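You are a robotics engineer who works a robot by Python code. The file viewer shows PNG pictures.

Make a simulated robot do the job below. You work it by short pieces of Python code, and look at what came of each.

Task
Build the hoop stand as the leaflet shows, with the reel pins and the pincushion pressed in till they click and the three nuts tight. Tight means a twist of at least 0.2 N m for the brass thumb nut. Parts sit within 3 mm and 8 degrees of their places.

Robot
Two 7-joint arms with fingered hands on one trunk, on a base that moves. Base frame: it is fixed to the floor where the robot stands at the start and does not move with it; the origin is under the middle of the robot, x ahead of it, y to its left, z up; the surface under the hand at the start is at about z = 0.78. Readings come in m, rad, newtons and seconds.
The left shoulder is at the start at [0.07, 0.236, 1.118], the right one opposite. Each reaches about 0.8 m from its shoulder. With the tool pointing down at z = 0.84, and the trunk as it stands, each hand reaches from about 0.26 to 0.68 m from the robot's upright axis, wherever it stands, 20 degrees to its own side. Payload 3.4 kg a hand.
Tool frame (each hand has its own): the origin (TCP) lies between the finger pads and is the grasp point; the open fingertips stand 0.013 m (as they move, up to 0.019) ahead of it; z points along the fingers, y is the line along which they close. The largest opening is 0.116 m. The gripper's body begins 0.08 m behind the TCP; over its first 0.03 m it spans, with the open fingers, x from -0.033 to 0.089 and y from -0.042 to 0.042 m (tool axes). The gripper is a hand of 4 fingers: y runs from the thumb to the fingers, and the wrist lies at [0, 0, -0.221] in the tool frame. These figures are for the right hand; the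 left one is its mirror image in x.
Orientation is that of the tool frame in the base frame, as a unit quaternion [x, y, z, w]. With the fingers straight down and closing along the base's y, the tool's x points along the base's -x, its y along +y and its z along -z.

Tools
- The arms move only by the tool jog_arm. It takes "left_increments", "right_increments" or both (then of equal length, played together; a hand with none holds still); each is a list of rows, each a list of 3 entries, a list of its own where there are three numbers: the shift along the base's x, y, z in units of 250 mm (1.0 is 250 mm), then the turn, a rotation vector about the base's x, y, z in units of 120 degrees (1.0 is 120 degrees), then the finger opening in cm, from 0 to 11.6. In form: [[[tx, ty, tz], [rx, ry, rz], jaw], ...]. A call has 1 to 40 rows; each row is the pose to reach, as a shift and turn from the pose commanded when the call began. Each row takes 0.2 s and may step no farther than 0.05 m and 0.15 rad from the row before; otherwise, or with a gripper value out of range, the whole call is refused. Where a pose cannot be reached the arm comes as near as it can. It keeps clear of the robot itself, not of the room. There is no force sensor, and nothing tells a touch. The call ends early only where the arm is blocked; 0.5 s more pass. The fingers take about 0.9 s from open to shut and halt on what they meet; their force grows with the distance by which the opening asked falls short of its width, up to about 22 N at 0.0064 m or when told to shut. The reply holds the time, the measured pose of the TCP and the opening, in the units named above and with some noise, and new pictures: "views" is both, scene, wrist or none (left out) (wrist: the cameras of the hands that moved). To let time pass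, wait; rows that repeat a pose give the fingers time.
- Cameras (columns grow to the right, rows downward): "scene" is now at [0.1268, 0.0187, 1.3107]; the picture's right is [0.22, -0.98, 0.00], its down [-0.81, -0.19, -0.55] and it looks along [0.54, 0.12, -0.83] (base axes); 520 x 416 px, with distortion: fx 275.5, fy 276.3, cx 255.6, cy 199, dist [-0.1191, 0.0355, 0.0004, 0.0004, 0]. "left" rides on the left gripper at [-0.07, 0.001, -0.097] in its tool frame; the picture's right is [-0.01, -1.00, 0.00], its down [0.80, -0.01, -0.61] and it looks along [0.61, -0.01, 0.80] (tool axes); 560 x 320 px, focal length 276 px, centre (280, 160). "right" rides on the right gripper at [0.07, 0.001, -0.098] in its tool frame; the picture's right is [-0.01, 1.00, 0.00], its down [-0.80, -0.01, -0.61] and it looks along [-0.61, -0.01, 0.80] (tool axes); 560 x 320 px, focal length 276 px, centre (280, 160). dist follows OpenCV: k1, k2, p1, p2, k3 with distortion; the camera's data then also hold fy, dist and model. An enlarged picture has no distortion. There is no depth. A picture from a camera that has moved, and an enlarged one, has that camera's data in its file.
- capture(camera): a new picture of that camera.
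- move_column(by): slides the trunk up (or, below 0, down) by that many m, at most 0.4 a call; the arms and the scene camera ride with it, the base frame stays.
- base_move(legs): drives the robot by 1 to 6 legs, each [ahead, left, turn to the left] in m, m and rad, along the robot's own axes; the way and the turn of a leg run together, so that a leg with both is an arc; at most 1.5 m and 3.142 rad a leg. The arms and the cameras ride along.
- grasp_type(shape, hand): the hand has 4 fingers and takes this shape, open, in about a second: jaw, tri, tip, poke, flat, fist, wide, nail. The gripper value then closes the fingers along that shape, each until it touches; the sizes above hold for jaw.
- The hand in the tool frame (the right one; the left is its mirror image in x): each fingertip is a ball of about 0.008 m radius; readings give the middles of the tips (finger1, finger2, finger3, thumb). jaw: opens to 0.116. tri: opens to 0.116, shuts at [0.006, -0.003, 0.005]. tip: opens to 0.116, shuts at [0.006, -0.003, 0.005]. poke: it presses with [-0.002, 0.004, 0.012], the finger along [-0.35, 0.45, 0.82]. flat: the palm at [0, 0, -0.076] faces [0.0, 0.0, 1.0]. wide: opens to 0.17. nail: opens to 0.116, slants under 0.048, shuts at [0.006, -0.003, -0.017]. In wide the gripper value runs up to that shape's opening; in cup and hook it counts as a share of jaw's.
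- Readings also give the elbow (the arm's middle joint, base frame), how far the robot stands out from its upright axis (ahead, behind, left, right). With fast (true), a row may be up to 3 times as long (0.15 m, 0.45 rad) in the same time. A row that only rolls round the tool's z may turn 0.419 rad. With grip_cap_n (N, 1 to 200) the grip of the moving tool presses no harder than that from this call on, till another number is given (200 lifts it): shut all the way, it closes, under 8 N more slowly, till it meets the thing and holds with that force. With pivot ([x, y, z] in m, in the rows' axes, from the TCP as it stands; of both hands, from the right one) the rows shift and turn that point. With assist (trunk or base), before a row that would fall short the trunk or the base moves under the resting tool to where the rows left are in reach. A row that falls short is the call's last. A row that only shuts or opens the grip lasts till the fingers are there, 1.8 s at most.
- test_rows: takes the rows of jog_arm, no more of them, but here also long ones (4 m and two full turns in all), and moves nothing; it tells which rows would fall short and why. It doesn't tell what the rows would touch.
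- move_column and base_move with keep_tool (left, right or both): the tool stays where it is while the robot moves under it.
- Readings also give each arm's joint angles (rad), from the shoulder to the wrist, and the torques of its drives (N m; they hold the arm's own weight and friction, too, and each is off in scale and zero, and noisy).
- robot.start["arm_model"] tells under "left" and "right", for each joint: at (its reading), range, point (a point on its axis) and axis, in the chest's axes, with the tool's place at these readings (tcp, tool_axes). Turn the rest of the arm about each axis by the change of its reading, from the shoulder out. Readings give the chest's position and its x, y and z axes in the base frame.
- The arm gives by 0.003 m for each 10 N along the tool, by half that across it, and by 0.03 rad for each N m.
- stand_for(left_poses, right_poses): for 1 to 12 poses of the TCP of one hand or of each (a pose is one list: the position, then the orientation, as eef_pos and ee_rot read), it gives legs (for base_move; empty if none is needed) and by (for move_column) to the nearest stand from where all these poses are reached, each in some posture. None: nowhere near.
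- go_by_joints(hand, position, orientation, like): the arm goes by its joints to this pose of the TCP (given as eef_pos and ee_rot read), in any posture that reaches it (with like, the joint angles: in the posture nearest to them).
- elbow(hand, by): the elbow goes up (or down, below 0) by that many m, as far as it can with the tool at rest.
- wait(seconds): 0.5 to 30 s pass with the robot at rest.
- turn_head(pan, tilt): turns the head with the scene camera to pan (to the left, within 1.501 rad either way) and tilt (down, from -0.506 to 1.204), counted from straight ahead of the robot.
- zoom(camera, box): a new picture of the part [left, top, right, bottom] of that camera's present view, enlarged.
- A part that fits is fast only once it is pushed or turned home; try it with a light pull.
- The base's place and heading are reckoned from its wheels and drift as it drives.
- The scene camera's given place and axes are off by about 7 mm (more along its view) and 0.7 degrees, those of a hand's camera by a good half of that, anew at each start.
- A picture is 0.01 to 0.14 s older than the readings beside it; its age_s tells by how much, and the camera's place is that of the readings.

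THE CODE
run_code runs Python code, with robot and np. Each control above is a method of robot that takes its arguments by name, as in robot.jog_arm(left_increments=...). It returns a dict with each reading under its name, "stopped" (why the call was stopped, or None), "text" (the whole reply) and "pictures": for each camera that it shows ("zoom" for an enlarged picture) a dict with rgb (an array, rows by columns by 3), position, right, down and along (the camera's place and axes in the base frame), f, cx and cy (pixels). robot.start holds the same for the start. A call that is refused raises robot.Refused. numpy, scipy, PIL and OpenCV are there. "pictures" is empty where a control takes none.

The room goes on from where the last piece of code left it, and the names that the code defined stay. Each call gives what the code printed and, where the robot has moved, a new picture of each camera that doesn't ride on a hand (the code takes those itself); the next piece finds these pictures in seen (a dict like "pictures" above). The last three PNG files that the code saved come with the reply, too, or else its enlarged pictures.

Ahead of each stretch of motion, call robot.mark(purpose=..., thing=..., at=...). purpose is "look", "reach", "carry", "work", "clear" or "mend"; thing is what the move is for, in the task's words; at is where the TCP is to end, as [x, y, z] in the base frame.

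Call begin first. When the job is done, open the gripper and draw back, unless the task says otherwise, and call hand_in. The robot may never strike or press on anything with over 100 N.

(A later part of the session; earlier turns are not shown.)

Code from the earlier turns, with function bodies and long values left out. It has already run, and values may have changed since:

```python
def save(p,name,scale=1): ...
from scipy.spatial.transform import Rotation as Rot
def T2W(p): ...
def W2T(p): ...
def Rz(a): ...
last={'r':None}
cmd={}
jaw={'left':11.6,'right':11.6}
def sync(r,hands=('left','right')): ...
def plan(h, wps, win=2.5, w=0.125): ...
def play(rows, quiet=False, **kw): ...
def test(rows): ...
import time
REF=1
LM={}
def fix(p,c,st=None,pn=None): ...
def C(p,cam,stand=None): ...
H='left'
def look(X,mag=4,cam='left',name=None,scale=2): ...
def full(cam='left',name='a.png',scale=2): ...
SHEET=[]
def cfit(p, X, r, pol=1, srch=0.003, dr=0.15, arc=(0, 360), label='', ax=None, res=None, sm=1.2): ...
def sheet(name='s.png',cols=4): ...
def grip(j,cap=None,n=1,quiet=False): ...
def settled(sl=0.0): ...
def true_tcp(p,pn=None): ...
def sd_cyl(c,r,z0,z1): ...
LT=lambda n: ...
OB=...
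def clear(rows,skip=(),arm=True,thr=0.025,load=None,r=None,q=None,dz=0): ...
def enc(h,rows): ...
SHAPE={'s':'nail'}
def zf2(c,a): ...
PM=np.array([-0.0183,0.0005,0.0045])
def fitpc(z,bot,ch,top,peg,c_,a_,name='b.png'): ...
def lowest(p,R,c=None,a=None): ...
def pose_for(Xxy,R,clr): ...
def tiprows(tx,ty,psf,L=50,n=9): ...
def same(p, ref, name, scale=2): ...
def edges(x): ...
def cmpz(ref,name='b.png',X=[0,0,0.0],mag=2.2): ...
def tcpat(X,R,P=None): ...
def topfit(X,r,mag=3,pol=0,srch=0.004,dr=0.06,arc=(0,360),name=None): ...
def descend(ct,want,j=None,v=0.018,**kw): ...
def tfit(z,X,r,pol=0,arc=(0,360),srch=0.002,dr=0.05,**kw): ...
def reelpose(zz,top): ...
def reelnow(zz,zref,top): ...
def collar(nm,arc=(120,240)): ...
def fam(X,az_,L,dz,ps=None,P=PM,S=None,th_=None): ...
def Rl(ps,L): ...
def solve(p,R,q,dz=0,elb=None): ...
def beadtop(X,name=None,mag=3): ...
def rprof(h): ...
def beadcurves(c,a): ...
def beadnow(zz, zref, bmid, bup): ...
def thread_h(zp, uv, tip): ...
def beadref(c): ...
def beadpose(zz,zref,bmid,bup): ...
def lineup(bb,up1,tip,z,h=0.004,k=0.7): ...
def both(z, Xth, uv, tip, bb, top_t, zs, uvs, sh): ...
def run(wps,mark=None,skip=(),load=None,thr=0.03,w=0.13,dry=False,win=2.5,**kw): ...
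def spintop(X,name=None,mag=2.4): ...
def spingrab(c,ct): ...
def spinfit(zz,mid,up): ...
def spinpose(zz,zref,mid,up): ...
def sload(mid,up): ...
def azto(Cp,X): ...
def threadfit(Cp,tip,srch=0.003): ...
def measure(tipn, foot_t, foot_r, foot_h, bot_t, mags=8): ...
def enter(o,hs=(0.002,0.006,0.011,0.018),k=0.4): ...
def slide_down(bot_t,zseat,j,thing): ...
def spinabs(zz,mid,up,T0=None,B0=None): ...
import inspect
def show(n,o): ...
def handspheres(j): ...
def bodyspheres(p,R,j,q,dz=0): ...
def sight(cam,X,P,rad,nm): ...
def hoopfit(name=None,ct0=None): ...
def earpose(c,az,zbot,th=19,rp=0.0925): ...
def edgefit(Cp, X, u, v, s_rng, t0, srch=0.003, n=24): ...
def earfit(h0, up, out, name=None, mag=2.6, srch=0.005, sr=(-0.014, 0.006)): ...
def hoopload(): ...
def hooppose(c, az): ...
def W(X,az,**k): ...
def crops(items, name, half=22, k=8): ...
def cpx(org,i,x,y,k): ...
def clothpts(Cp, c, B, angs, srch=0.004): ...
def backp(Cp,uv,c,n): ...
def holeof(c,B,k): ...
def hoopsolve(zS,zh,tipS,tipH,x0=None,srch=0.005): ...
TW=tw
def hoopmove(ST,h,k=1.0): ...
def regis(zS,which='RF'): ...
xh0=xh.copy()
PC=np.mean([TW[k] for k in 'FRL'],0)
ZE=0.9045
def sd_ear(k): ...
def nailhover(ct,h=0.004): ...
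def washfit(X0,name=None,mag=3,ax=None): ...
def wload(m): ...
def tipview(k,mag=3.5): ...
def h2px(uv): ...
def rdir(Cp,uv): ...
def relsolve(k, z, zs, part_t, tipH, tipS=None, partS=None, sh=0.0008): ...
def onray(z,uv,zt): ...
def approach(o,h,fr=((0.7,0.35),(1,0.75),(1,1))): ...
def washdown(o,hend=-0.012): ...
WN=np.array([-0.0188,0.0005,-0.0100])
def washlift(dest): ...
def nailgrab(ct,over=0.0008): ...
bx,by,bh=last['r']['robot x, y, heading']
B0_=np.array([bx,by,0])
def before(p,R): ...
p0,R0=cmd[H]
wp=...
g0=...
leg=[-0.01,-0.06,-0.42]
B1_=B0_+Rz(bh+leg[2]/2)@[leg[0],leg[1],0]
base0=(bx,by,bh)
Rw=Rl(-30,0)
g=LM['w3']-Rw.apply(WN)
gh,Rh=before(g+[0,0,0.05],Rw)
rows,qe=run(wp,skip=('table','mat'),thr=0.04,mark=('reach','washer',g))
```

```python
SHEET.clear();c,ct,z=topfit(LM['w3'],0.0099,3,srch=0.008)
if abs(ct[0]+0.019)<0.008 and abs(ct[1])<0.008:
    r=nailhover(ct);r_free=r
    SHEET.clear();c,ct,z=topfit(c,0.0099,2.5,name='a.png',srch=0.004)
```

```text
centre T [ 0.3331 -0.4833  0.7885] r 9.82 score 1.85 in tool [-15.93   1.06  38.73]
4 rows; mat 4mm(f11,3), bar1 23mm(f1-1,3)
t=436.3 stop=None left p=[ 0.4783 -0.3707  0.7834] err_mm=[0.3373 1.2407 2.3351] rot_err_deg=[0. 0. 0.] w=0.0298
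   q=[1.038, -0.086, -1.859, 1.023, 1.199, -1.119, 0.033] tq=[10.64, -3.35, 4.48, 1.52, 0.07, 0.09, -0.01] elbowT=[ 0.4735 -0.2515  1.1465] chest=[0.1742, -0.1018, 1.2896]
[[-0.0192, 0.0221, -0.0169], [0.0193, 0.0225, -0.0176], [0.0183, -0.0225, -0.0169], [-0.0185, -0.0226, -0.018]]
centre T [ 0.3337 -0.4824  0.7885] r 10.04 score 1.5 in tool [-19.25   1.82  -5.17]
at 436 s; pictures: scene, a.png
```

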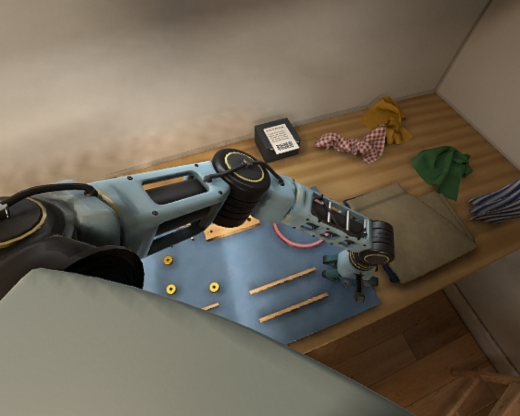

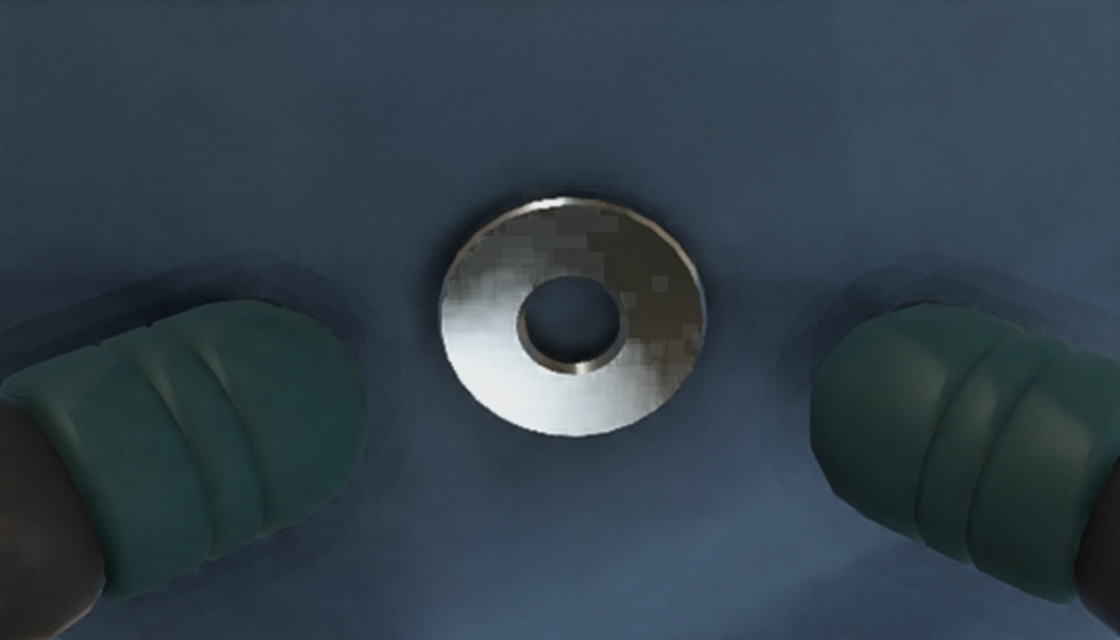

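```python
r=nailgrab(ct)
ft=np.array(r['left_fingertips'])
if 0.023<ft[0,1]-ft[3,1]<0.029 and r['left_gripper_width']<0.0065: wc,wh,z1,sc=washlift(LM['tipR'])
```

```text
t=437.2 stop=None left p=[ 0.4789 -0.3713  0.7786] err_mm=[1.6863 1.8045 3.169 ] rot_err_deg=[0. 0. 0.] w=0.0308
   q=[1.028, -0.101, -1.859, 0.995, 1.199, -1.115, 0.021] tq=[8.45, -3.25, 3.19, 2.06, 0.3, 0.6, 0.01] elbowT=[ 0.4696 -0.2499  1.1468] chest=[0.1762, -0.1002, 1.2907]
force [ 2.0798 -3.1856  1.4964]
t=438.6 stop=None left p=[ 0.4782 -0.3719  0.7786] err_mm=[0.9863 1.2045 3.169 ] rot_err_deg=[ 0.03  0.23 -0.11] w=0.0056
   q=[1.028, -0.101, -1.855, 0.993, 1.201, -1.114, 0.017] tq=[8.08, -2.69, 2.69, 0.53, -0.05, 0.21, -0.02] elbowT=[ 0.4696 -0.2499  1.1468] chest=[0.1757, -0.1003, 1.2906]
   tips [[-0.0193, 0.0138, -0.0168], [0.0197, 0.0085, -0.0184], [0.0191, -0.0074, -0.0179], [-0.0196, -0.0121, -0.0168]]
t=439.7 stop=None left p=[ 0.4775 -0.3717  0.7983] err_mm=[0.2863 1.4045 0.869 ] rot_err_deg=[0. 0. 0.] w=0.0042
   q=[1.065, -0.066, -1.841, 1.084, 1.196, -1.154, 0.061] tq=[11.27, -2.86, 4.66, 1.49, 0.09, -0.06, -0.05] elbowT=[ 0.4791 -0.252   1.1538] chest=[0.1751, -0.101, 1.2919]
[[-0.0193, 0.0138, -0.0168], [0.0188, 0.0071, -0.0185], [0.0186, -0.0063, -0.0188], [-0.0192, -0.0107, -0.0181]]
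washer [-19.05   2.51  -9.8 ] 9.53 1.51 hole [-19.11   2.49  -9.8 ] 4.08
at 440 s; pictures: scene, b.png, a.png
```

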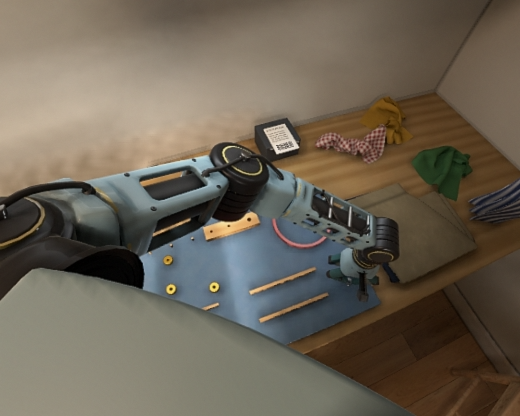

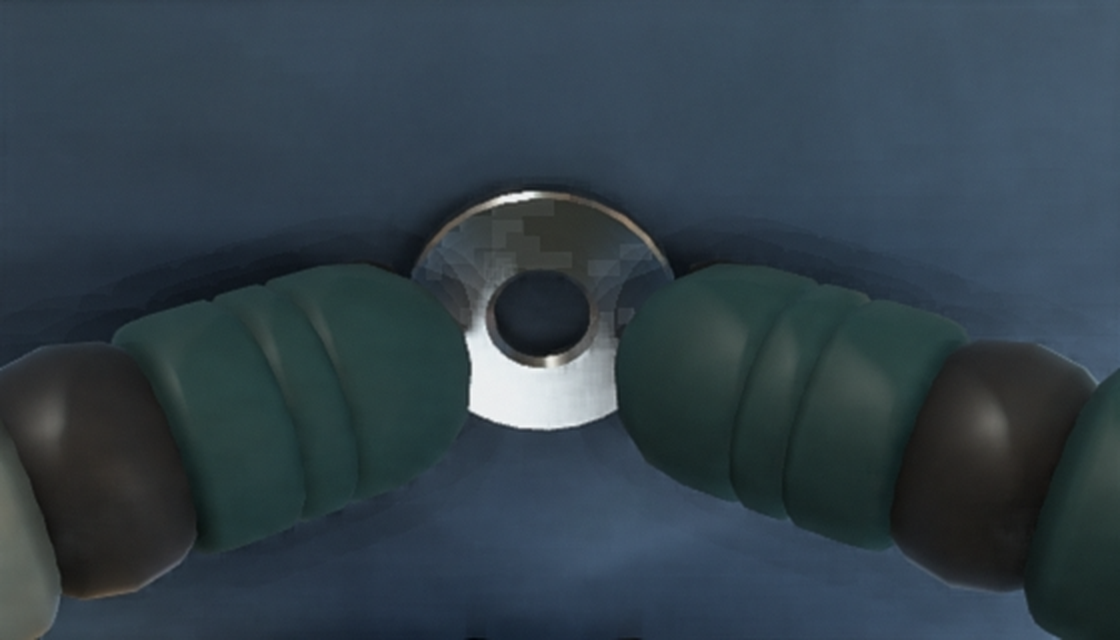

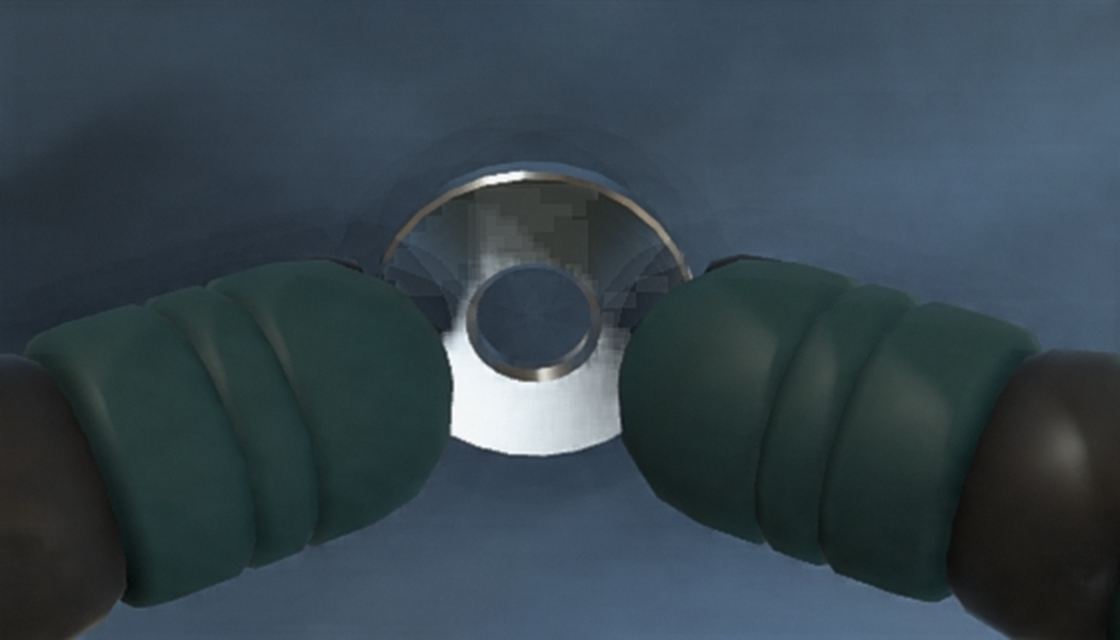

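```python
p0,R0=cmd[H];r=play({H:[(p0+[0,0,hh],R0,0) for hh in (0.015,0.038,0.06,0.07)]},quiet=True)
x1,y1,h1=r['robot x, y, heading'];dth=base0[2]-h1;v=Rz(-(h1+dth/2))@[base0[0]-x1,base0[1]-y1,0];v=v*(dth/2)/np.sin(dth/2)
print(v,dth)
r=robot.base_move(legs=[[float(v[0]),float(v[1]),float(dth)]]);time.sleep(0.5);sync(r);print(r['stopped'],r['robot x, y, heading'],W2T(cmd[H][0]),r['left_fingertips'])
SHEET.clear();wc,wh,z1,sc=washfit(wc,'a.png')
zS=look(PC+[0,0,-0.01],5,'scene','b.png');Cs=fix(C(zS,'scene',REF),np.zeros(6),None,xh0[12:18])
org=crops([(Cs,TW[k],k) for k in 'FRL'],'c.png',22,10)
```

```text
[0.0106 0.0639 0.    ] 0.42899999999999994
None [0.2074, -0.039, -0.144] [ 0.5243 -0.3295  0.8689] [[-0.0193, 0.0138, -0.0168], [0.0188, 0.0071, -0.0185], [0.0186, -0.0063, -0.0188], [-0.0192, -0.0107, -0.0181]]
washer [-19.11   2.63  -9.8 ] 9.49 1.19 hole [-19.65   2.59  -9.8 ] 3.64
at 442 s; pictures: scene, a.png, b.png, c.png
```

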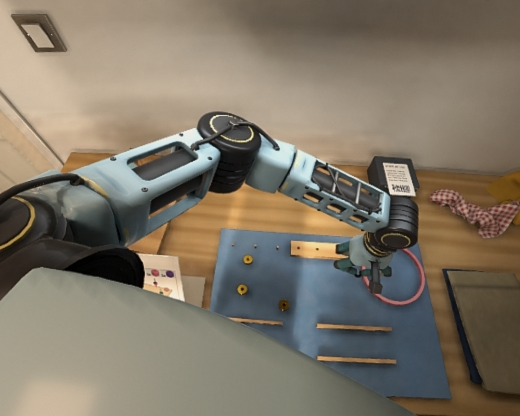

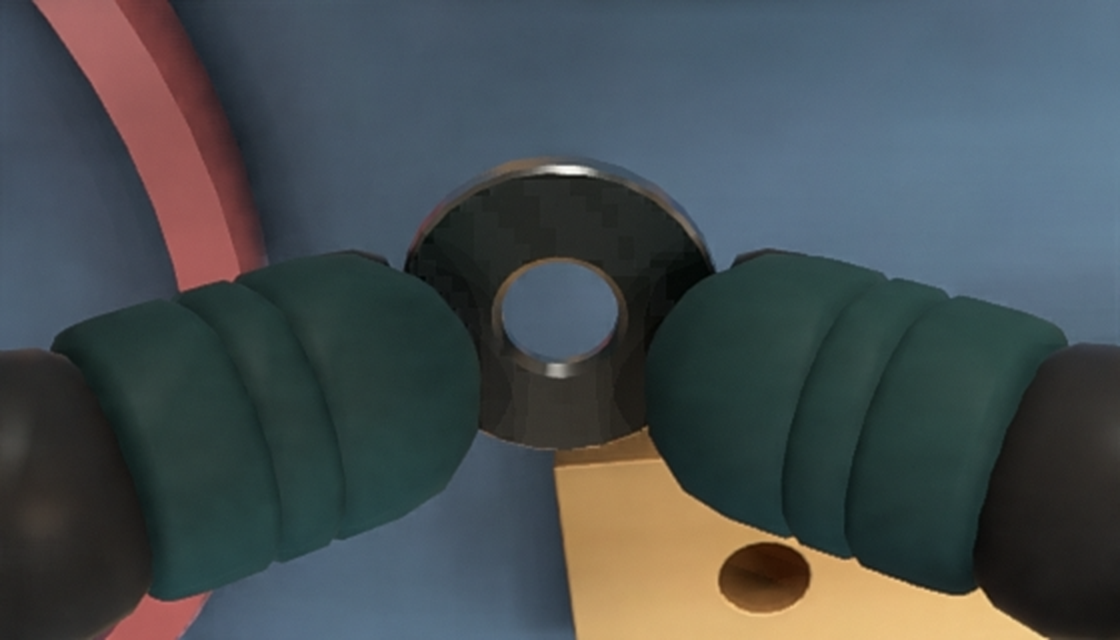

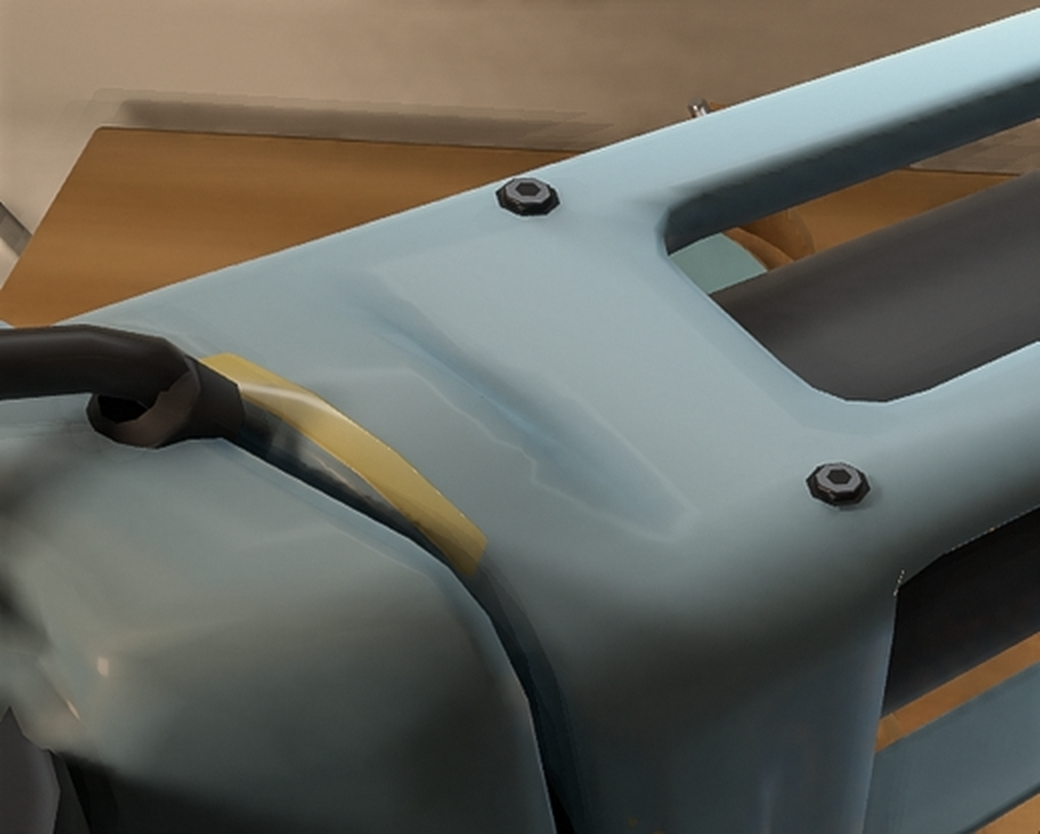

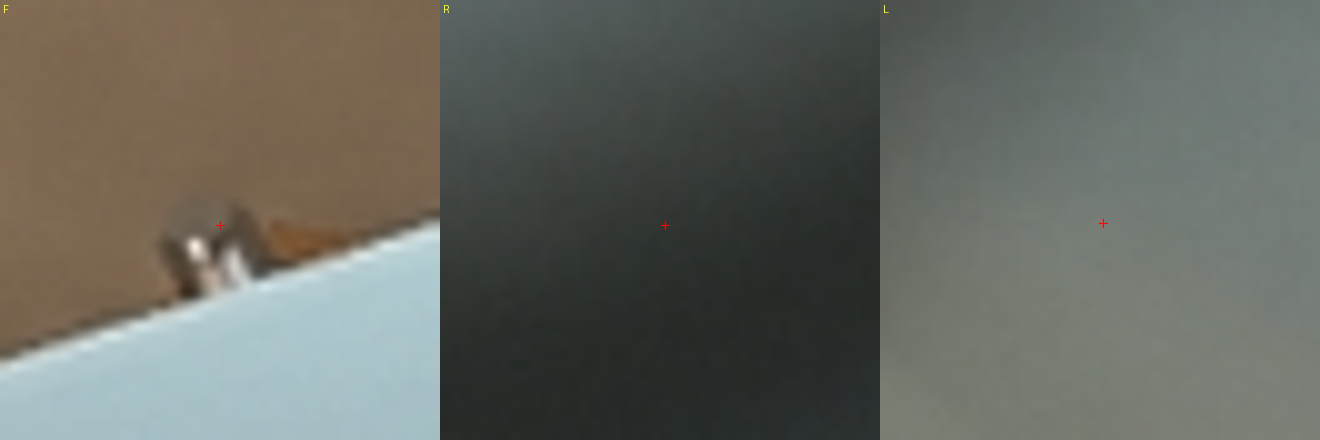

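```python
wmid=np.array([-0.0190,0.0026,-0.0085])
for ps in (-5,-15,-25):
    Rp=Rl(ps,0);clear([(LM['tipR']+[0,0,-0.013]-Rp.apply(wmid),Rp,j) for j in (1.0,2.2)],arm=False,skip=('rodR','earR','spR'))
Rp=Rl(-20,0);ph=LM['tipR']+[0,0,0.024]-Rp.apply(wmid);p0=cmd[H][0]
wp=[dict(p=T2W([0.60,-0.08,0.945])),dict(p=T2W([0.64,0.14,0.955]),R=Rp),dict(p=ph+[0,0,0.010]),dict(p=ph,v=0.02)]
rows,qe=run(wp,load=wload(wmid),skip=('table','mat'),thr=0.05,mark=('carry','washer',ph))
if qe is not None: z,zs=tipview('R')
```

```text
2 rows; hoop -6mm(f1-1,1), flange 2mm(f1-1,1)
2 rows; hoop -3mm(f1-1,1), flange 2mm(f1-1,1)
2 rows; hoop 2mm(f1-1,1), flange 5mm(f1-1,1)
17 rows; rodR 20mm(load,16), hoop 34mm(f1-1,16), earR 35mm(load,16), spR 41mm(load,16), flange 42mm(f1-1,16)
   ik err 0.0 joint margin 0.27 end q [ 1.42  1.84 -1.91  2.08  1.36 -1.13 -1.21] elbow [0.4194 0.3524 1.29  ]
t=447.2 stop=None left p=[0.5584 0.3729 0.9341] err_mm=[-1.7989 -1.8124 -0.1   ] rot_err_deg=[ 0.22 -0.24 -0.12] w=0.0043
   q=[1.386, 1.855, -1.878, 2.093, 1.358, -1.122, -1.206] tq=[2.08, 1.69, 4.75, 0.57, -0.07, 0.05, 0.02] elbowT=[0.417  0.3548 1.2902] chest=[0.2077, -0.0413, 1.2916]
at 447 s; pictures: scene, a.png, b.png
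```

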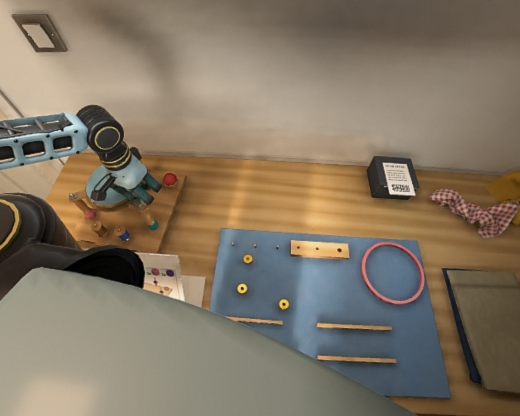

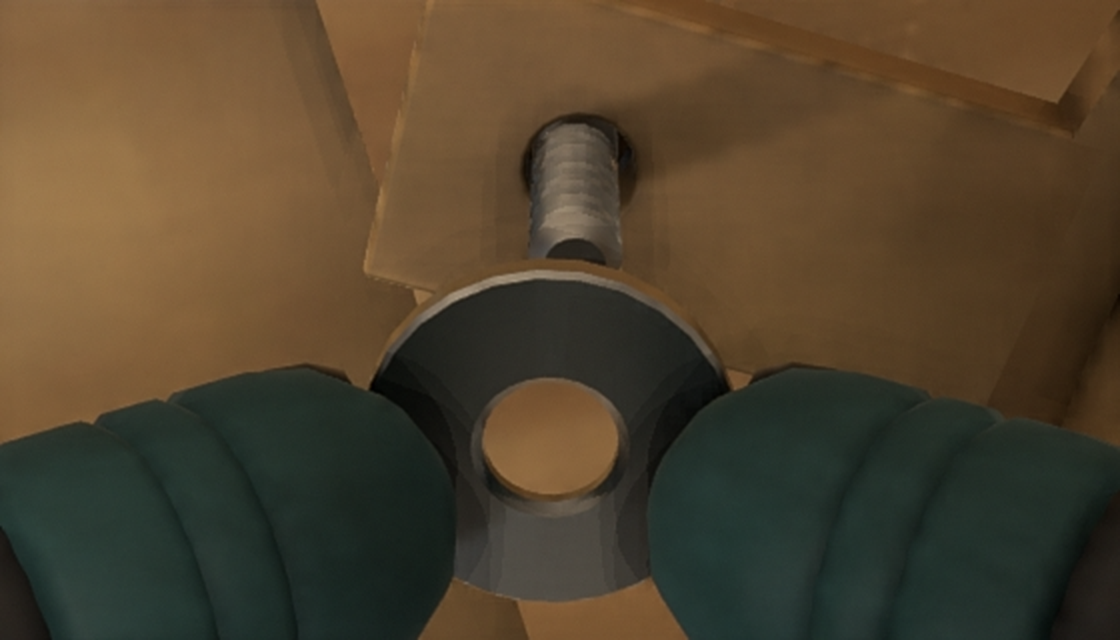

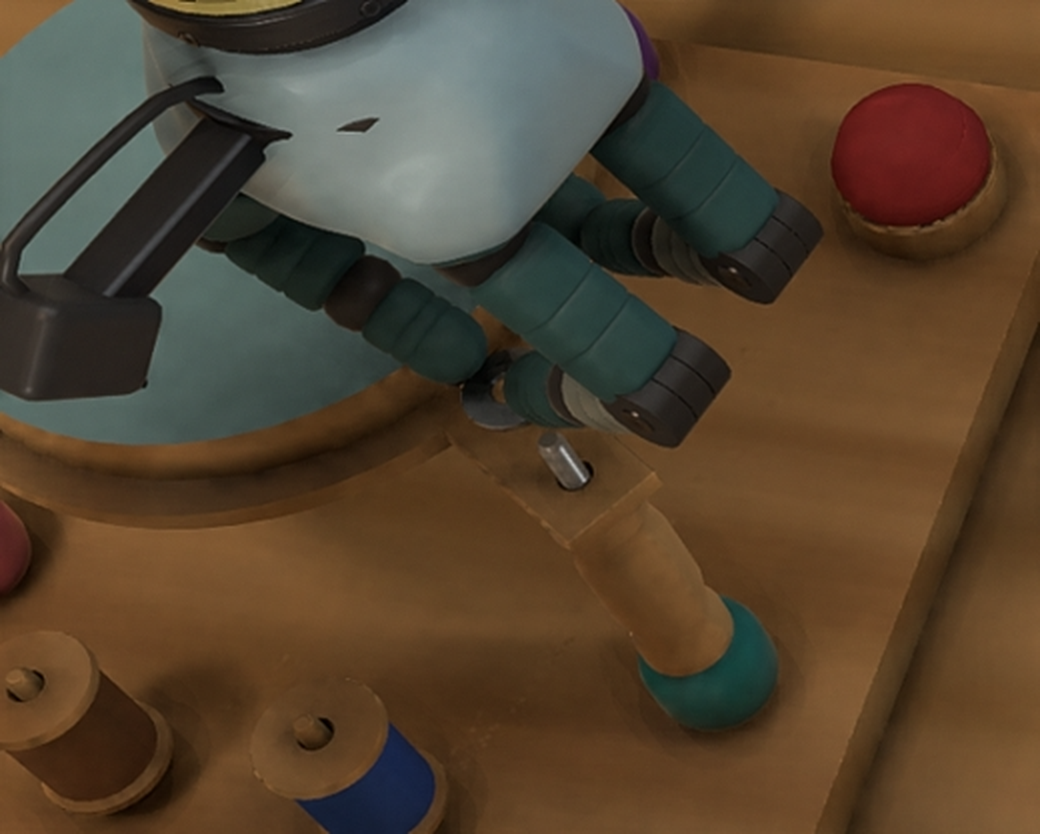

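```python
wmid=onray(z,h2px((551,437)),-0.0085);print(wmid*1000)
o=relsolve('R',z,zs,wmid,h2px((576,265)),h2px((550,440)),h2px((504,388)))
def approach(o,h,fr=((0.7,0.35),(1,0.75),(1,1)),turn=0,piv=None):
    p0,R0=cmd[H];d=np.array([0,0,h])-o;piv=np.zeros(3) if piv is None else piv;X=p0+R0.apply(piv);rows=[]
    for i,(a,b) in enumerate(fr):
        R=Rot.from_rotvec([0,0,np.radians(turn)*min(1,(i+1)/(len(fr)-1))])*R0;rows.append((X+d*[a,a,b]-R.apply(piv),R,jaw[H]))
    r=play({H:rows});time.sleep(0.7);return r
r=approach(o,0.0045,turn=-15,piv=wmid);z,zs=tipview('R',5)
```

```text
[-18.7555   2.4395  -8.5   ]
offset T [-2.51 -0.42 25.09] arm says [-2.64  0.59 24.7 ] res [0.5 0.2 0.1]
t=448.2 stop=None left p=[0.559  0.3696 0.9144] err_mm=[-3.1931 -1.3078  0.7924] rot_err_deg=[ 0.1  -0.13  0.01] w=0.0043
   q=[1.337, 1.801, -1.901, 2.058, 1.337, -1.054, -1.435] tq=[2.47, 2.14, 4.69, 0.59, -0.07, 0.05, 0.01] elbowT=[0.4301 0.3486 1.2924] chest=[0.2076, -0.0413, 1.2916]
at 448 s; pictures: scene, a.png, b.png
```

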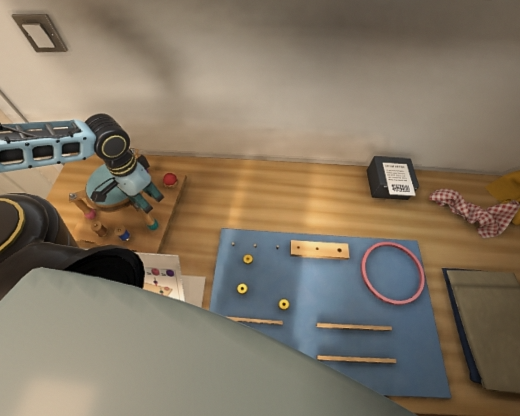

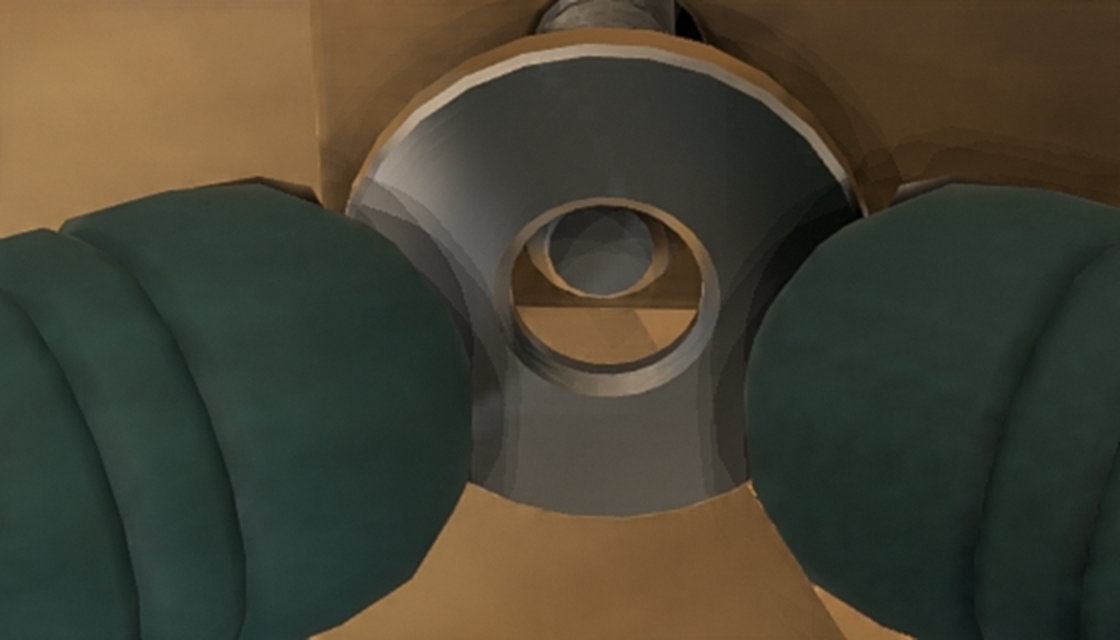

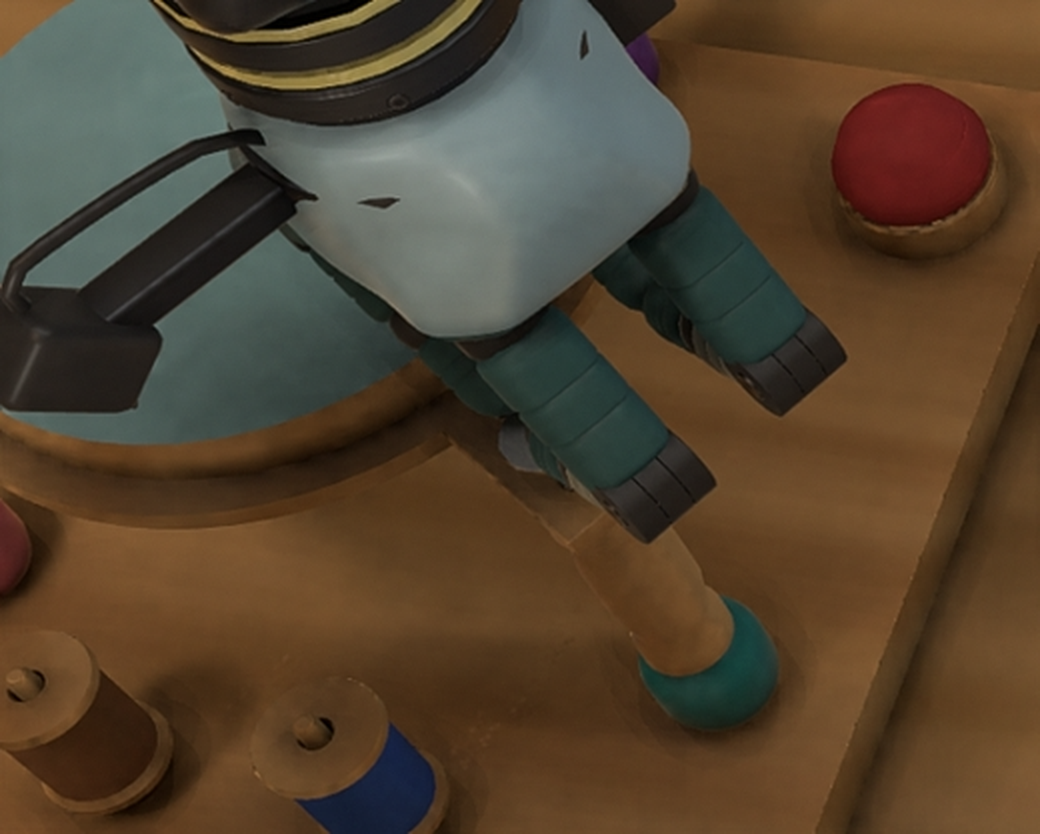

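```python
def avgpose(n=5):
    L=[true_tcp(robot.capture(camera='left')['pictures']['left']) for i in range(n)]
    return np.mean([l[0] for l in L],0),Rot.concatenate([l[1] for l in L]).mean()
src=inspect.getsource(relsolve).replace("tp,tR=true_tcp(z)","tp,tR=avgpose()");exec(src)
wmid=onray(z,h2px((607,285)),-0.0085)
o=relsolve('R',z,zs,wmid,h2px((599,247)))
if np.linalg.norm(o[:2])<0.0014:
    z=washdown(o,-0.0115);save(z,'b.png',2)
    robot.mark(purpose='clear',thing='washer',at=[float(x) for x in cmd[H][0]+[0,0,0.05]])
```

```text
offset T [-0.32  0.64  3.9 ] arm says [0.72 1.48 3.9 ] res [-0.]
t=449.4 stop=None left p=[0.5605 0.3699 0.8986] err_mm=[-1.9869 -0.6923  0.3936] rot_err_deg=[ 0.11 -0.02  0.14] w=0.0043
   q=[1.316, 1.766, -1.925, 2.025, 1.325, -1.009, -1.422] tq=[3.06, 2.06, 4.95, 0.13, -0.28, 0.41, -0.01] elbowT=[0.4368 0.3471 1.2877] chest=[0.2073, -0.0416, 1.2917]
[[-0.0193, 0.0138, -0.0168], [0.0188, 0.0071, -0.0185], [0.0186, -0.0063, -0.0188], [-0.0192, -0.0107, -0.0181]]
at 449 s; pictures: scene, a.png, b.png
```

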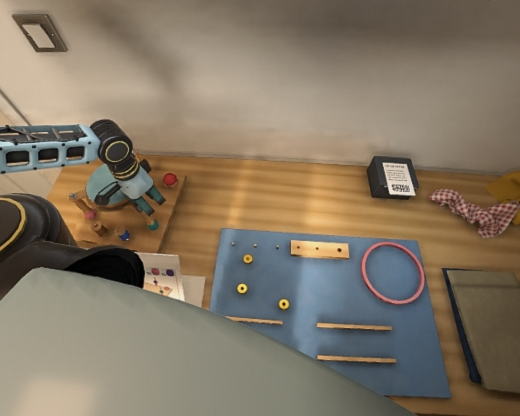

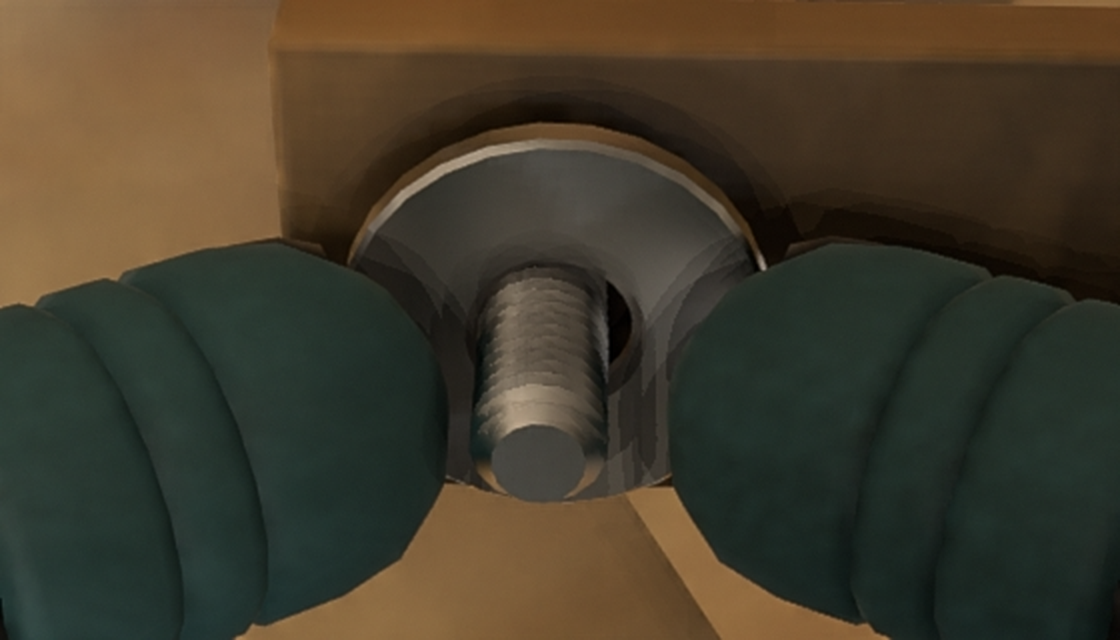

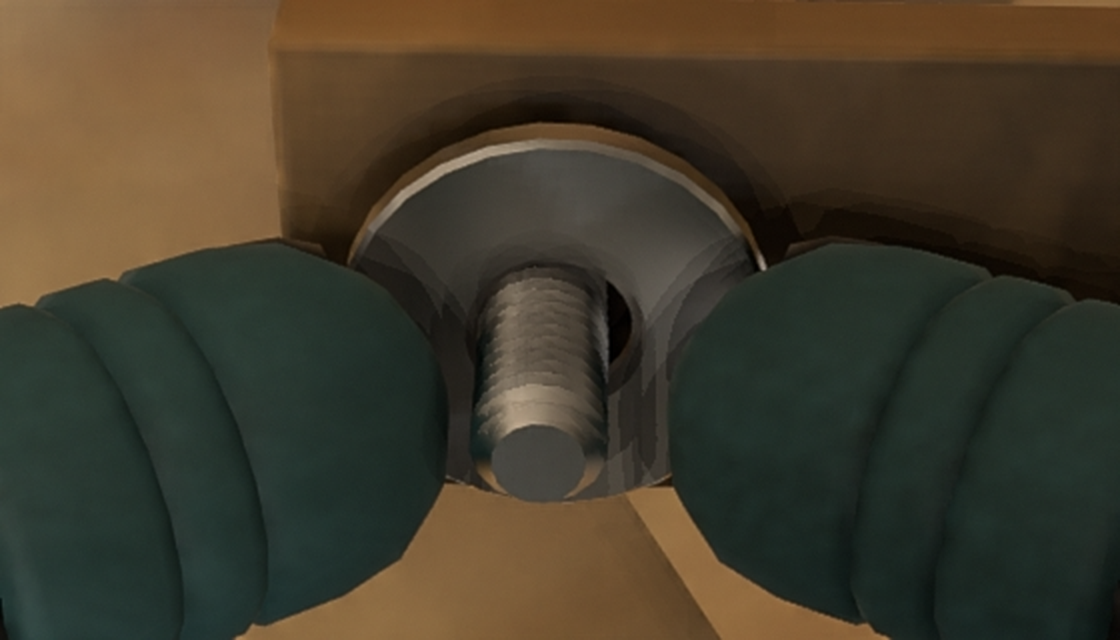

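```python
r=grip(1.9);time.sleep(0.2);s=settled();z=look(s[0]+s[1].apply(wmid),4,'left','a.png')
OB['wR']=sd_cyl(W2T(TW['R'])[:2],0.01,ZE,ZE+0.002)
SHEET.clear()
for k in ('nut1','nut2','nut3'):
    z=look(LM[k],6,'scene');Cz=C(z,'scene',REF);X=np.r_[LM[k][:2],0.8006]
    o=cfit(Cz,X,0.011,0,srch=0.004,dr=0.1,label=k);show(k,o);i_=cfit(Cz,o[0],0.0035,1,srch=0.001,dr=0.2,label=k);show(k+' hole',i_)
sheet('s.png');z=look(LM['nut1'],6,'scene');Cz=C(z,'scene',REF);crops([(Cz,LM['nut1'],'1')],'b.png',45,10)
print(r['text'])
```

```text
t=450.6 stop=None left p=[0.5608 0.3685 0.8983] err_mm=[-1.6869 -2.0923  0.0936] rot_err_deg=[ 0.09 -0.13  0.14] w=0.0187
   q=[1.314, 1.765, -1.925, 2.023, 1.323, -1.007, -1.422] tq=[3.02, 2.35, 4.74, 0.85, 0.0, -0.02, -0.01] elbowT=[0.4368 0.3471 1.2877] chest=[0.2079, -0.0413, 1.2916]
   tips [[-0.0196, 0.0178, -0.0166], [0.0185, 0.0172, -0.0172], [0.0189, -0.0171, -0.0183], [-0.0195, -0.0178, -0.017]]
nut1 [ 0.5512 -0.0715  0.8006] 11.41 1.28
nut1 hole [ 0.5512 -0.0714  0.8006] 4.05 0.72
nut2 [ 0.473  -0.0637  0.8006] 11.4 1.42
nut2 hole [ 0.473  -0.0637  0.8006] 4.07 0.78
nut3 [ 0.442  -0.1673  0.8006] 11.43 1.36
nut3 hole [ 0.442  -0.1674  0.8006] 3.92 0.8
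time_s: 450.6
left_eef_pos: [0.5608, 0.3685, 0.8983]
left_ee_rot: [0.988, -0.157, 0.001, -0.001]
left_gripper_width: 0.0187
left_shape: nail
left_fingertips: [[-0.0196, 0.0178, -0.0166], [0.0185, 0.0172, -0.0172], [0.0189, -0.0171, -0.0183], [-0.0195, -0.0178, -0.017]]
left_joint angles: [1.314, 1.765, -1.925, 2.023, 1.323, -1.007, -1.422]
left_joint torques: [3.02, 2.35, 4.74, 0.85, 0.0, -0.02, -0.01]
left_elbow: [0.3178, 0.4585, 1.2877]
right_eef_pos: [0.5163, -0.53, 1.0617]
right_ee_rot: [0.325, 0.946, 0.002, 0.002]
right_gripper_width: 0.1159
right_shape: jaw
right_fingertips: [[0.0192, 0.0659, 0.0049], [-0.0183, 0.0664, 0.0052], [-0.0193, -0.0662, 0.0053], [0.0189, -0.0656, 0.0051]]
right_joint angles: [1.506, 1.642, -1.532, 1.97, 1.567, -1.539, -0.723]
right_joint torques: [4.24, -0.39, 7.42, -0.21, 0.1, -0.16, -0.05]
right_elbow: [0.2106, -0.5586, 1.2924]
left joints allow a turn about the tool's z of: [1.571, -4.363]
trunk travel left (down, up): [-0.798, 0.142]
robot x, y, heading: [0.2074, -0.039, -0.144]
stands out: [0.438, 0.263, 0.569, 0.569]
chest position: [0.2079, -0.0413, 1.2916]
chest axes: [[0.9897, -0.1428, -0.0013], [0.1428, 0.9898, -0.0001], [0.0013, -0.0001, 1.0]]
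head pan, tilt: [0.499, 1.0]
at 451 s; pictures: scene, a.png, s.png, b.png
```

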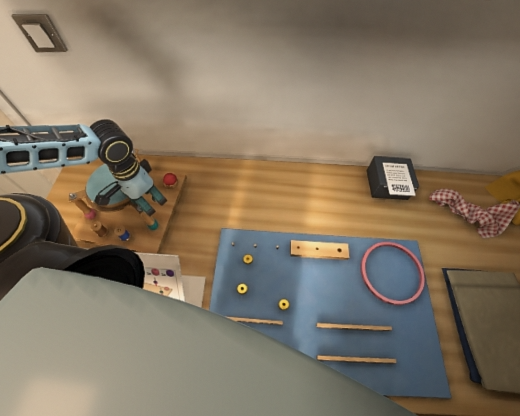

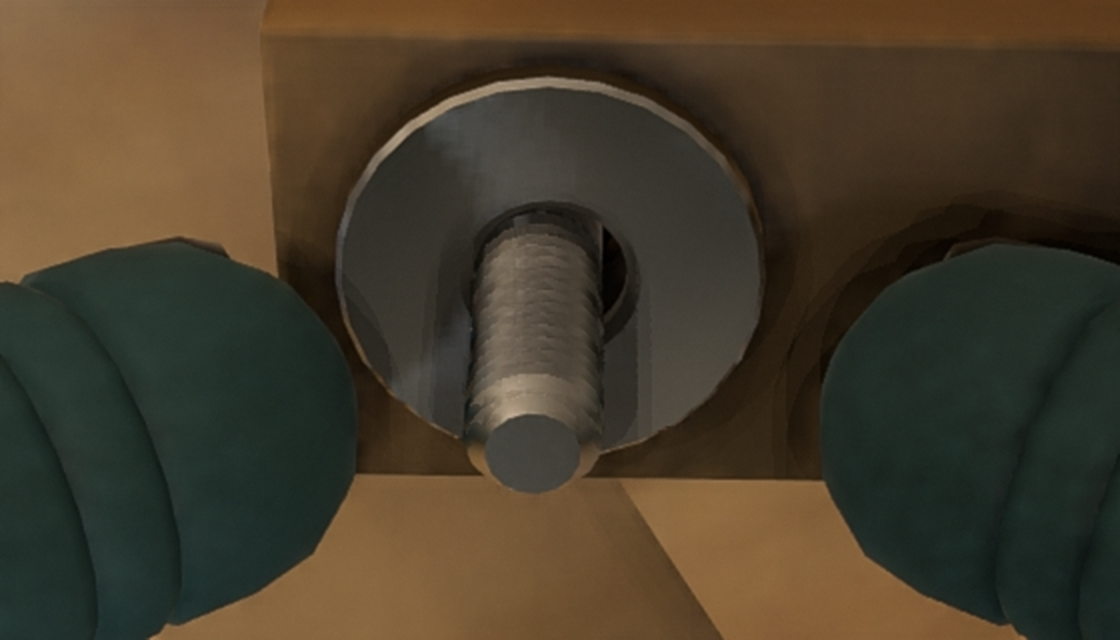

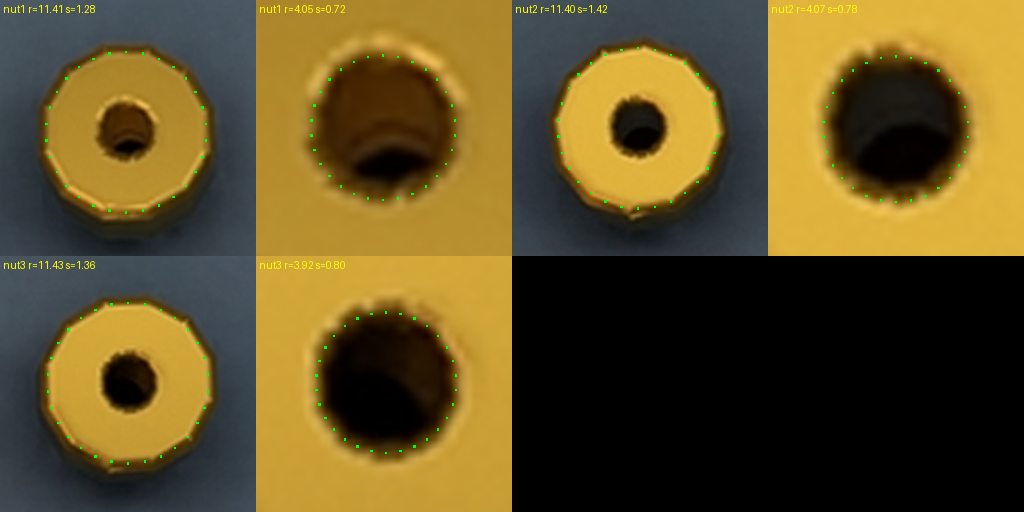

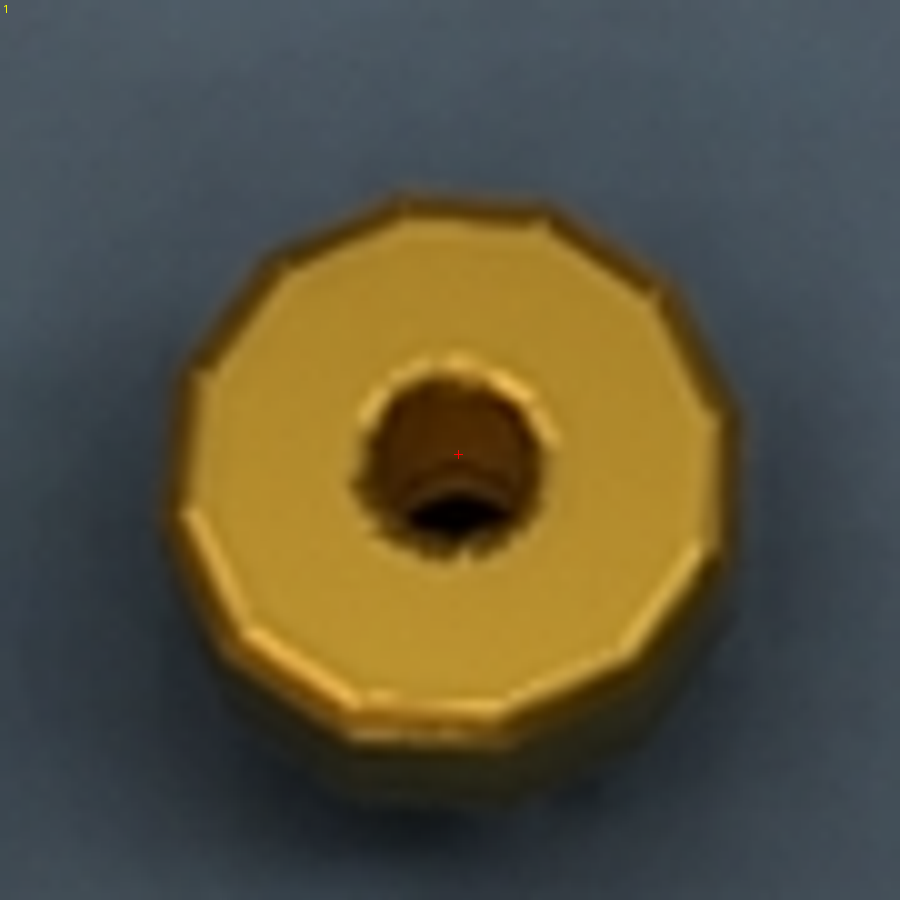

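```python
LM['nut1'],LM['nut2'],LM['nut3']=T2W([0.5512,-0.0715,0.8006]),T2W([0.473,-0.0637,0.8006]),T2W([0.442,-0.1673,0.8006])
for i,k in enumerate(('sp1','sp2','sp3')): OB['stub%d'%i]=sd_cyl(W2T(LM[k])[:2],0.003,0.78,0.80)
LN=4.8;NT=PM+Rl(0,LN).inv().apply([0,0,0.004])   # nut top centre in the tool, ball centres 4 mm under it
print(NT*1000, Rl(0,LN).apply(np.array([0,0,-0.221])-PM))
Rn=Rl(100,LN);g=LM['nut1']-Rn.apply(NT);p0,R0=cmd[H]
SHAPE['s']='jaw';clear([(g,Rn,3.6)],arm=False);SHAPE['s']='nail'
wp=[dict(p=p0+[0,0,0.042],v=0.02),dict(p=T2W([0.635,0.07,0.945]),R=Rl(15,2),j=6),dict(p=T2W([0.585,-0.04,0.90]),R=Rl(65,4),j=10),dict(p=g+[0,0,0.05],R=Rn,j=11.6)]
rows,qe=run(wp,skip=('table','mat'),w=0.14,dry=True)
```

```text
[-17.9653   0.5      0.514 ] [-0.0008  0.0003  0.2262]
1 rows; mat 2mm(f-1-1,0), nut1 4mm(f-11,0), table 8mm(f-1-1,0), stub0 10mm(f11,0), stub1 13mm(f-11,0)
22 rows; rodR 2mm(f-11,0), wR 5mm(f-11,0), hoop 6mm(f-1-1,0), earR 7mm(f-1-1,0), flange 10mm(f-1-1,0), spR 13mm(f-11,0)
   ik err 0.0 joint margin 0.27 end q [ 1.1   0.94 -1.84  2.1   0.99 -1.27  1.92] elbow [0.5784 0.2027 1.2022]
NOT RUN every row is in reach []
at 451 s; pictures: scene
```

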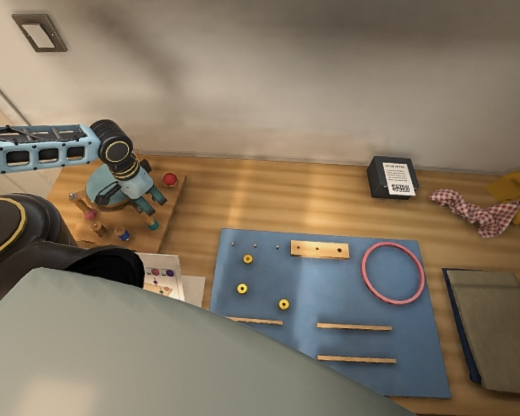

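```python
rows,qe=run(wp,skip=('table','mat','rodR'),w=0.14,mark=('reach','brass thumb nut',g))
def nutfit(X,mag=3,name=None,srch=0.004):
    z=look(X-[0,0,0.004],mag,'left',name);Cz=C(z,'left',REF)
    h,r1,s1=cfit(Cz,X,0.0040,0,srch=srch,dr=0.08,label='bore');c,r2,s2=cfit(Cz,h,0.0114,0,srch=0.0006,dr=0.04,label='top')
    tp,tR=true_tcp(z);ct=tR.inv().apply(h-tp)
    print('bore',W2T(h).round(4),round(r1*1000,2),'top',W2T(c).round(4),round(r2*1000,2),'in tool',(ct*1000).round(2));return h,ct,z
if qe is not None:
    r=robot.grasp_type(shape='jaw',hand='left');SHAPE['s']='jaw';jaw[H]=11.6;last['r']=r
    SHEET.clear();c,ct,z=nutfit(LM['nut1'],4,'a.png');sheet('s.png')
```

```text
22 rows; wR 5mm(f-11,0), hoop 6mm(f-1-1,0), earR 7mm(f-1-1,0), flange 10mm(f-1-1,0), spR 13mm(f-11,0)
   ik err 0.0 joint margin 0.27 end q [ 1.1   0.94 -1.84  2.1   0.99 -1.27  1.92] elbow [0.5784 0.2027 1.2022]
t=456.1 stop=None left p=[0.5393 0.1062 0.8516] err_mm=[-0.5416 -0.3815 -1.0155] rot_err_deg=[ 0.22  0.58 -0.19] w=0.1158
   q=[1.117, 0.935, -1.855, 2.108, 1.007, -1.269, 1.929] tq=[7.45, 2.27, 4.14, 2.42, 0.02, 0.03, -0.05] elbowT=[0.5829 0.2031 1.2023] chest=[0.2076, -0.0422, 1.2887]
bore [ 0.5508 -0.0697  0.8006] 3.69 top [ 0.5508 -0.069   0.8006] 11.52 in tool [-20.52   2.45  50.16]
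at 457 s; pictures: scene, a.png, s.png
```

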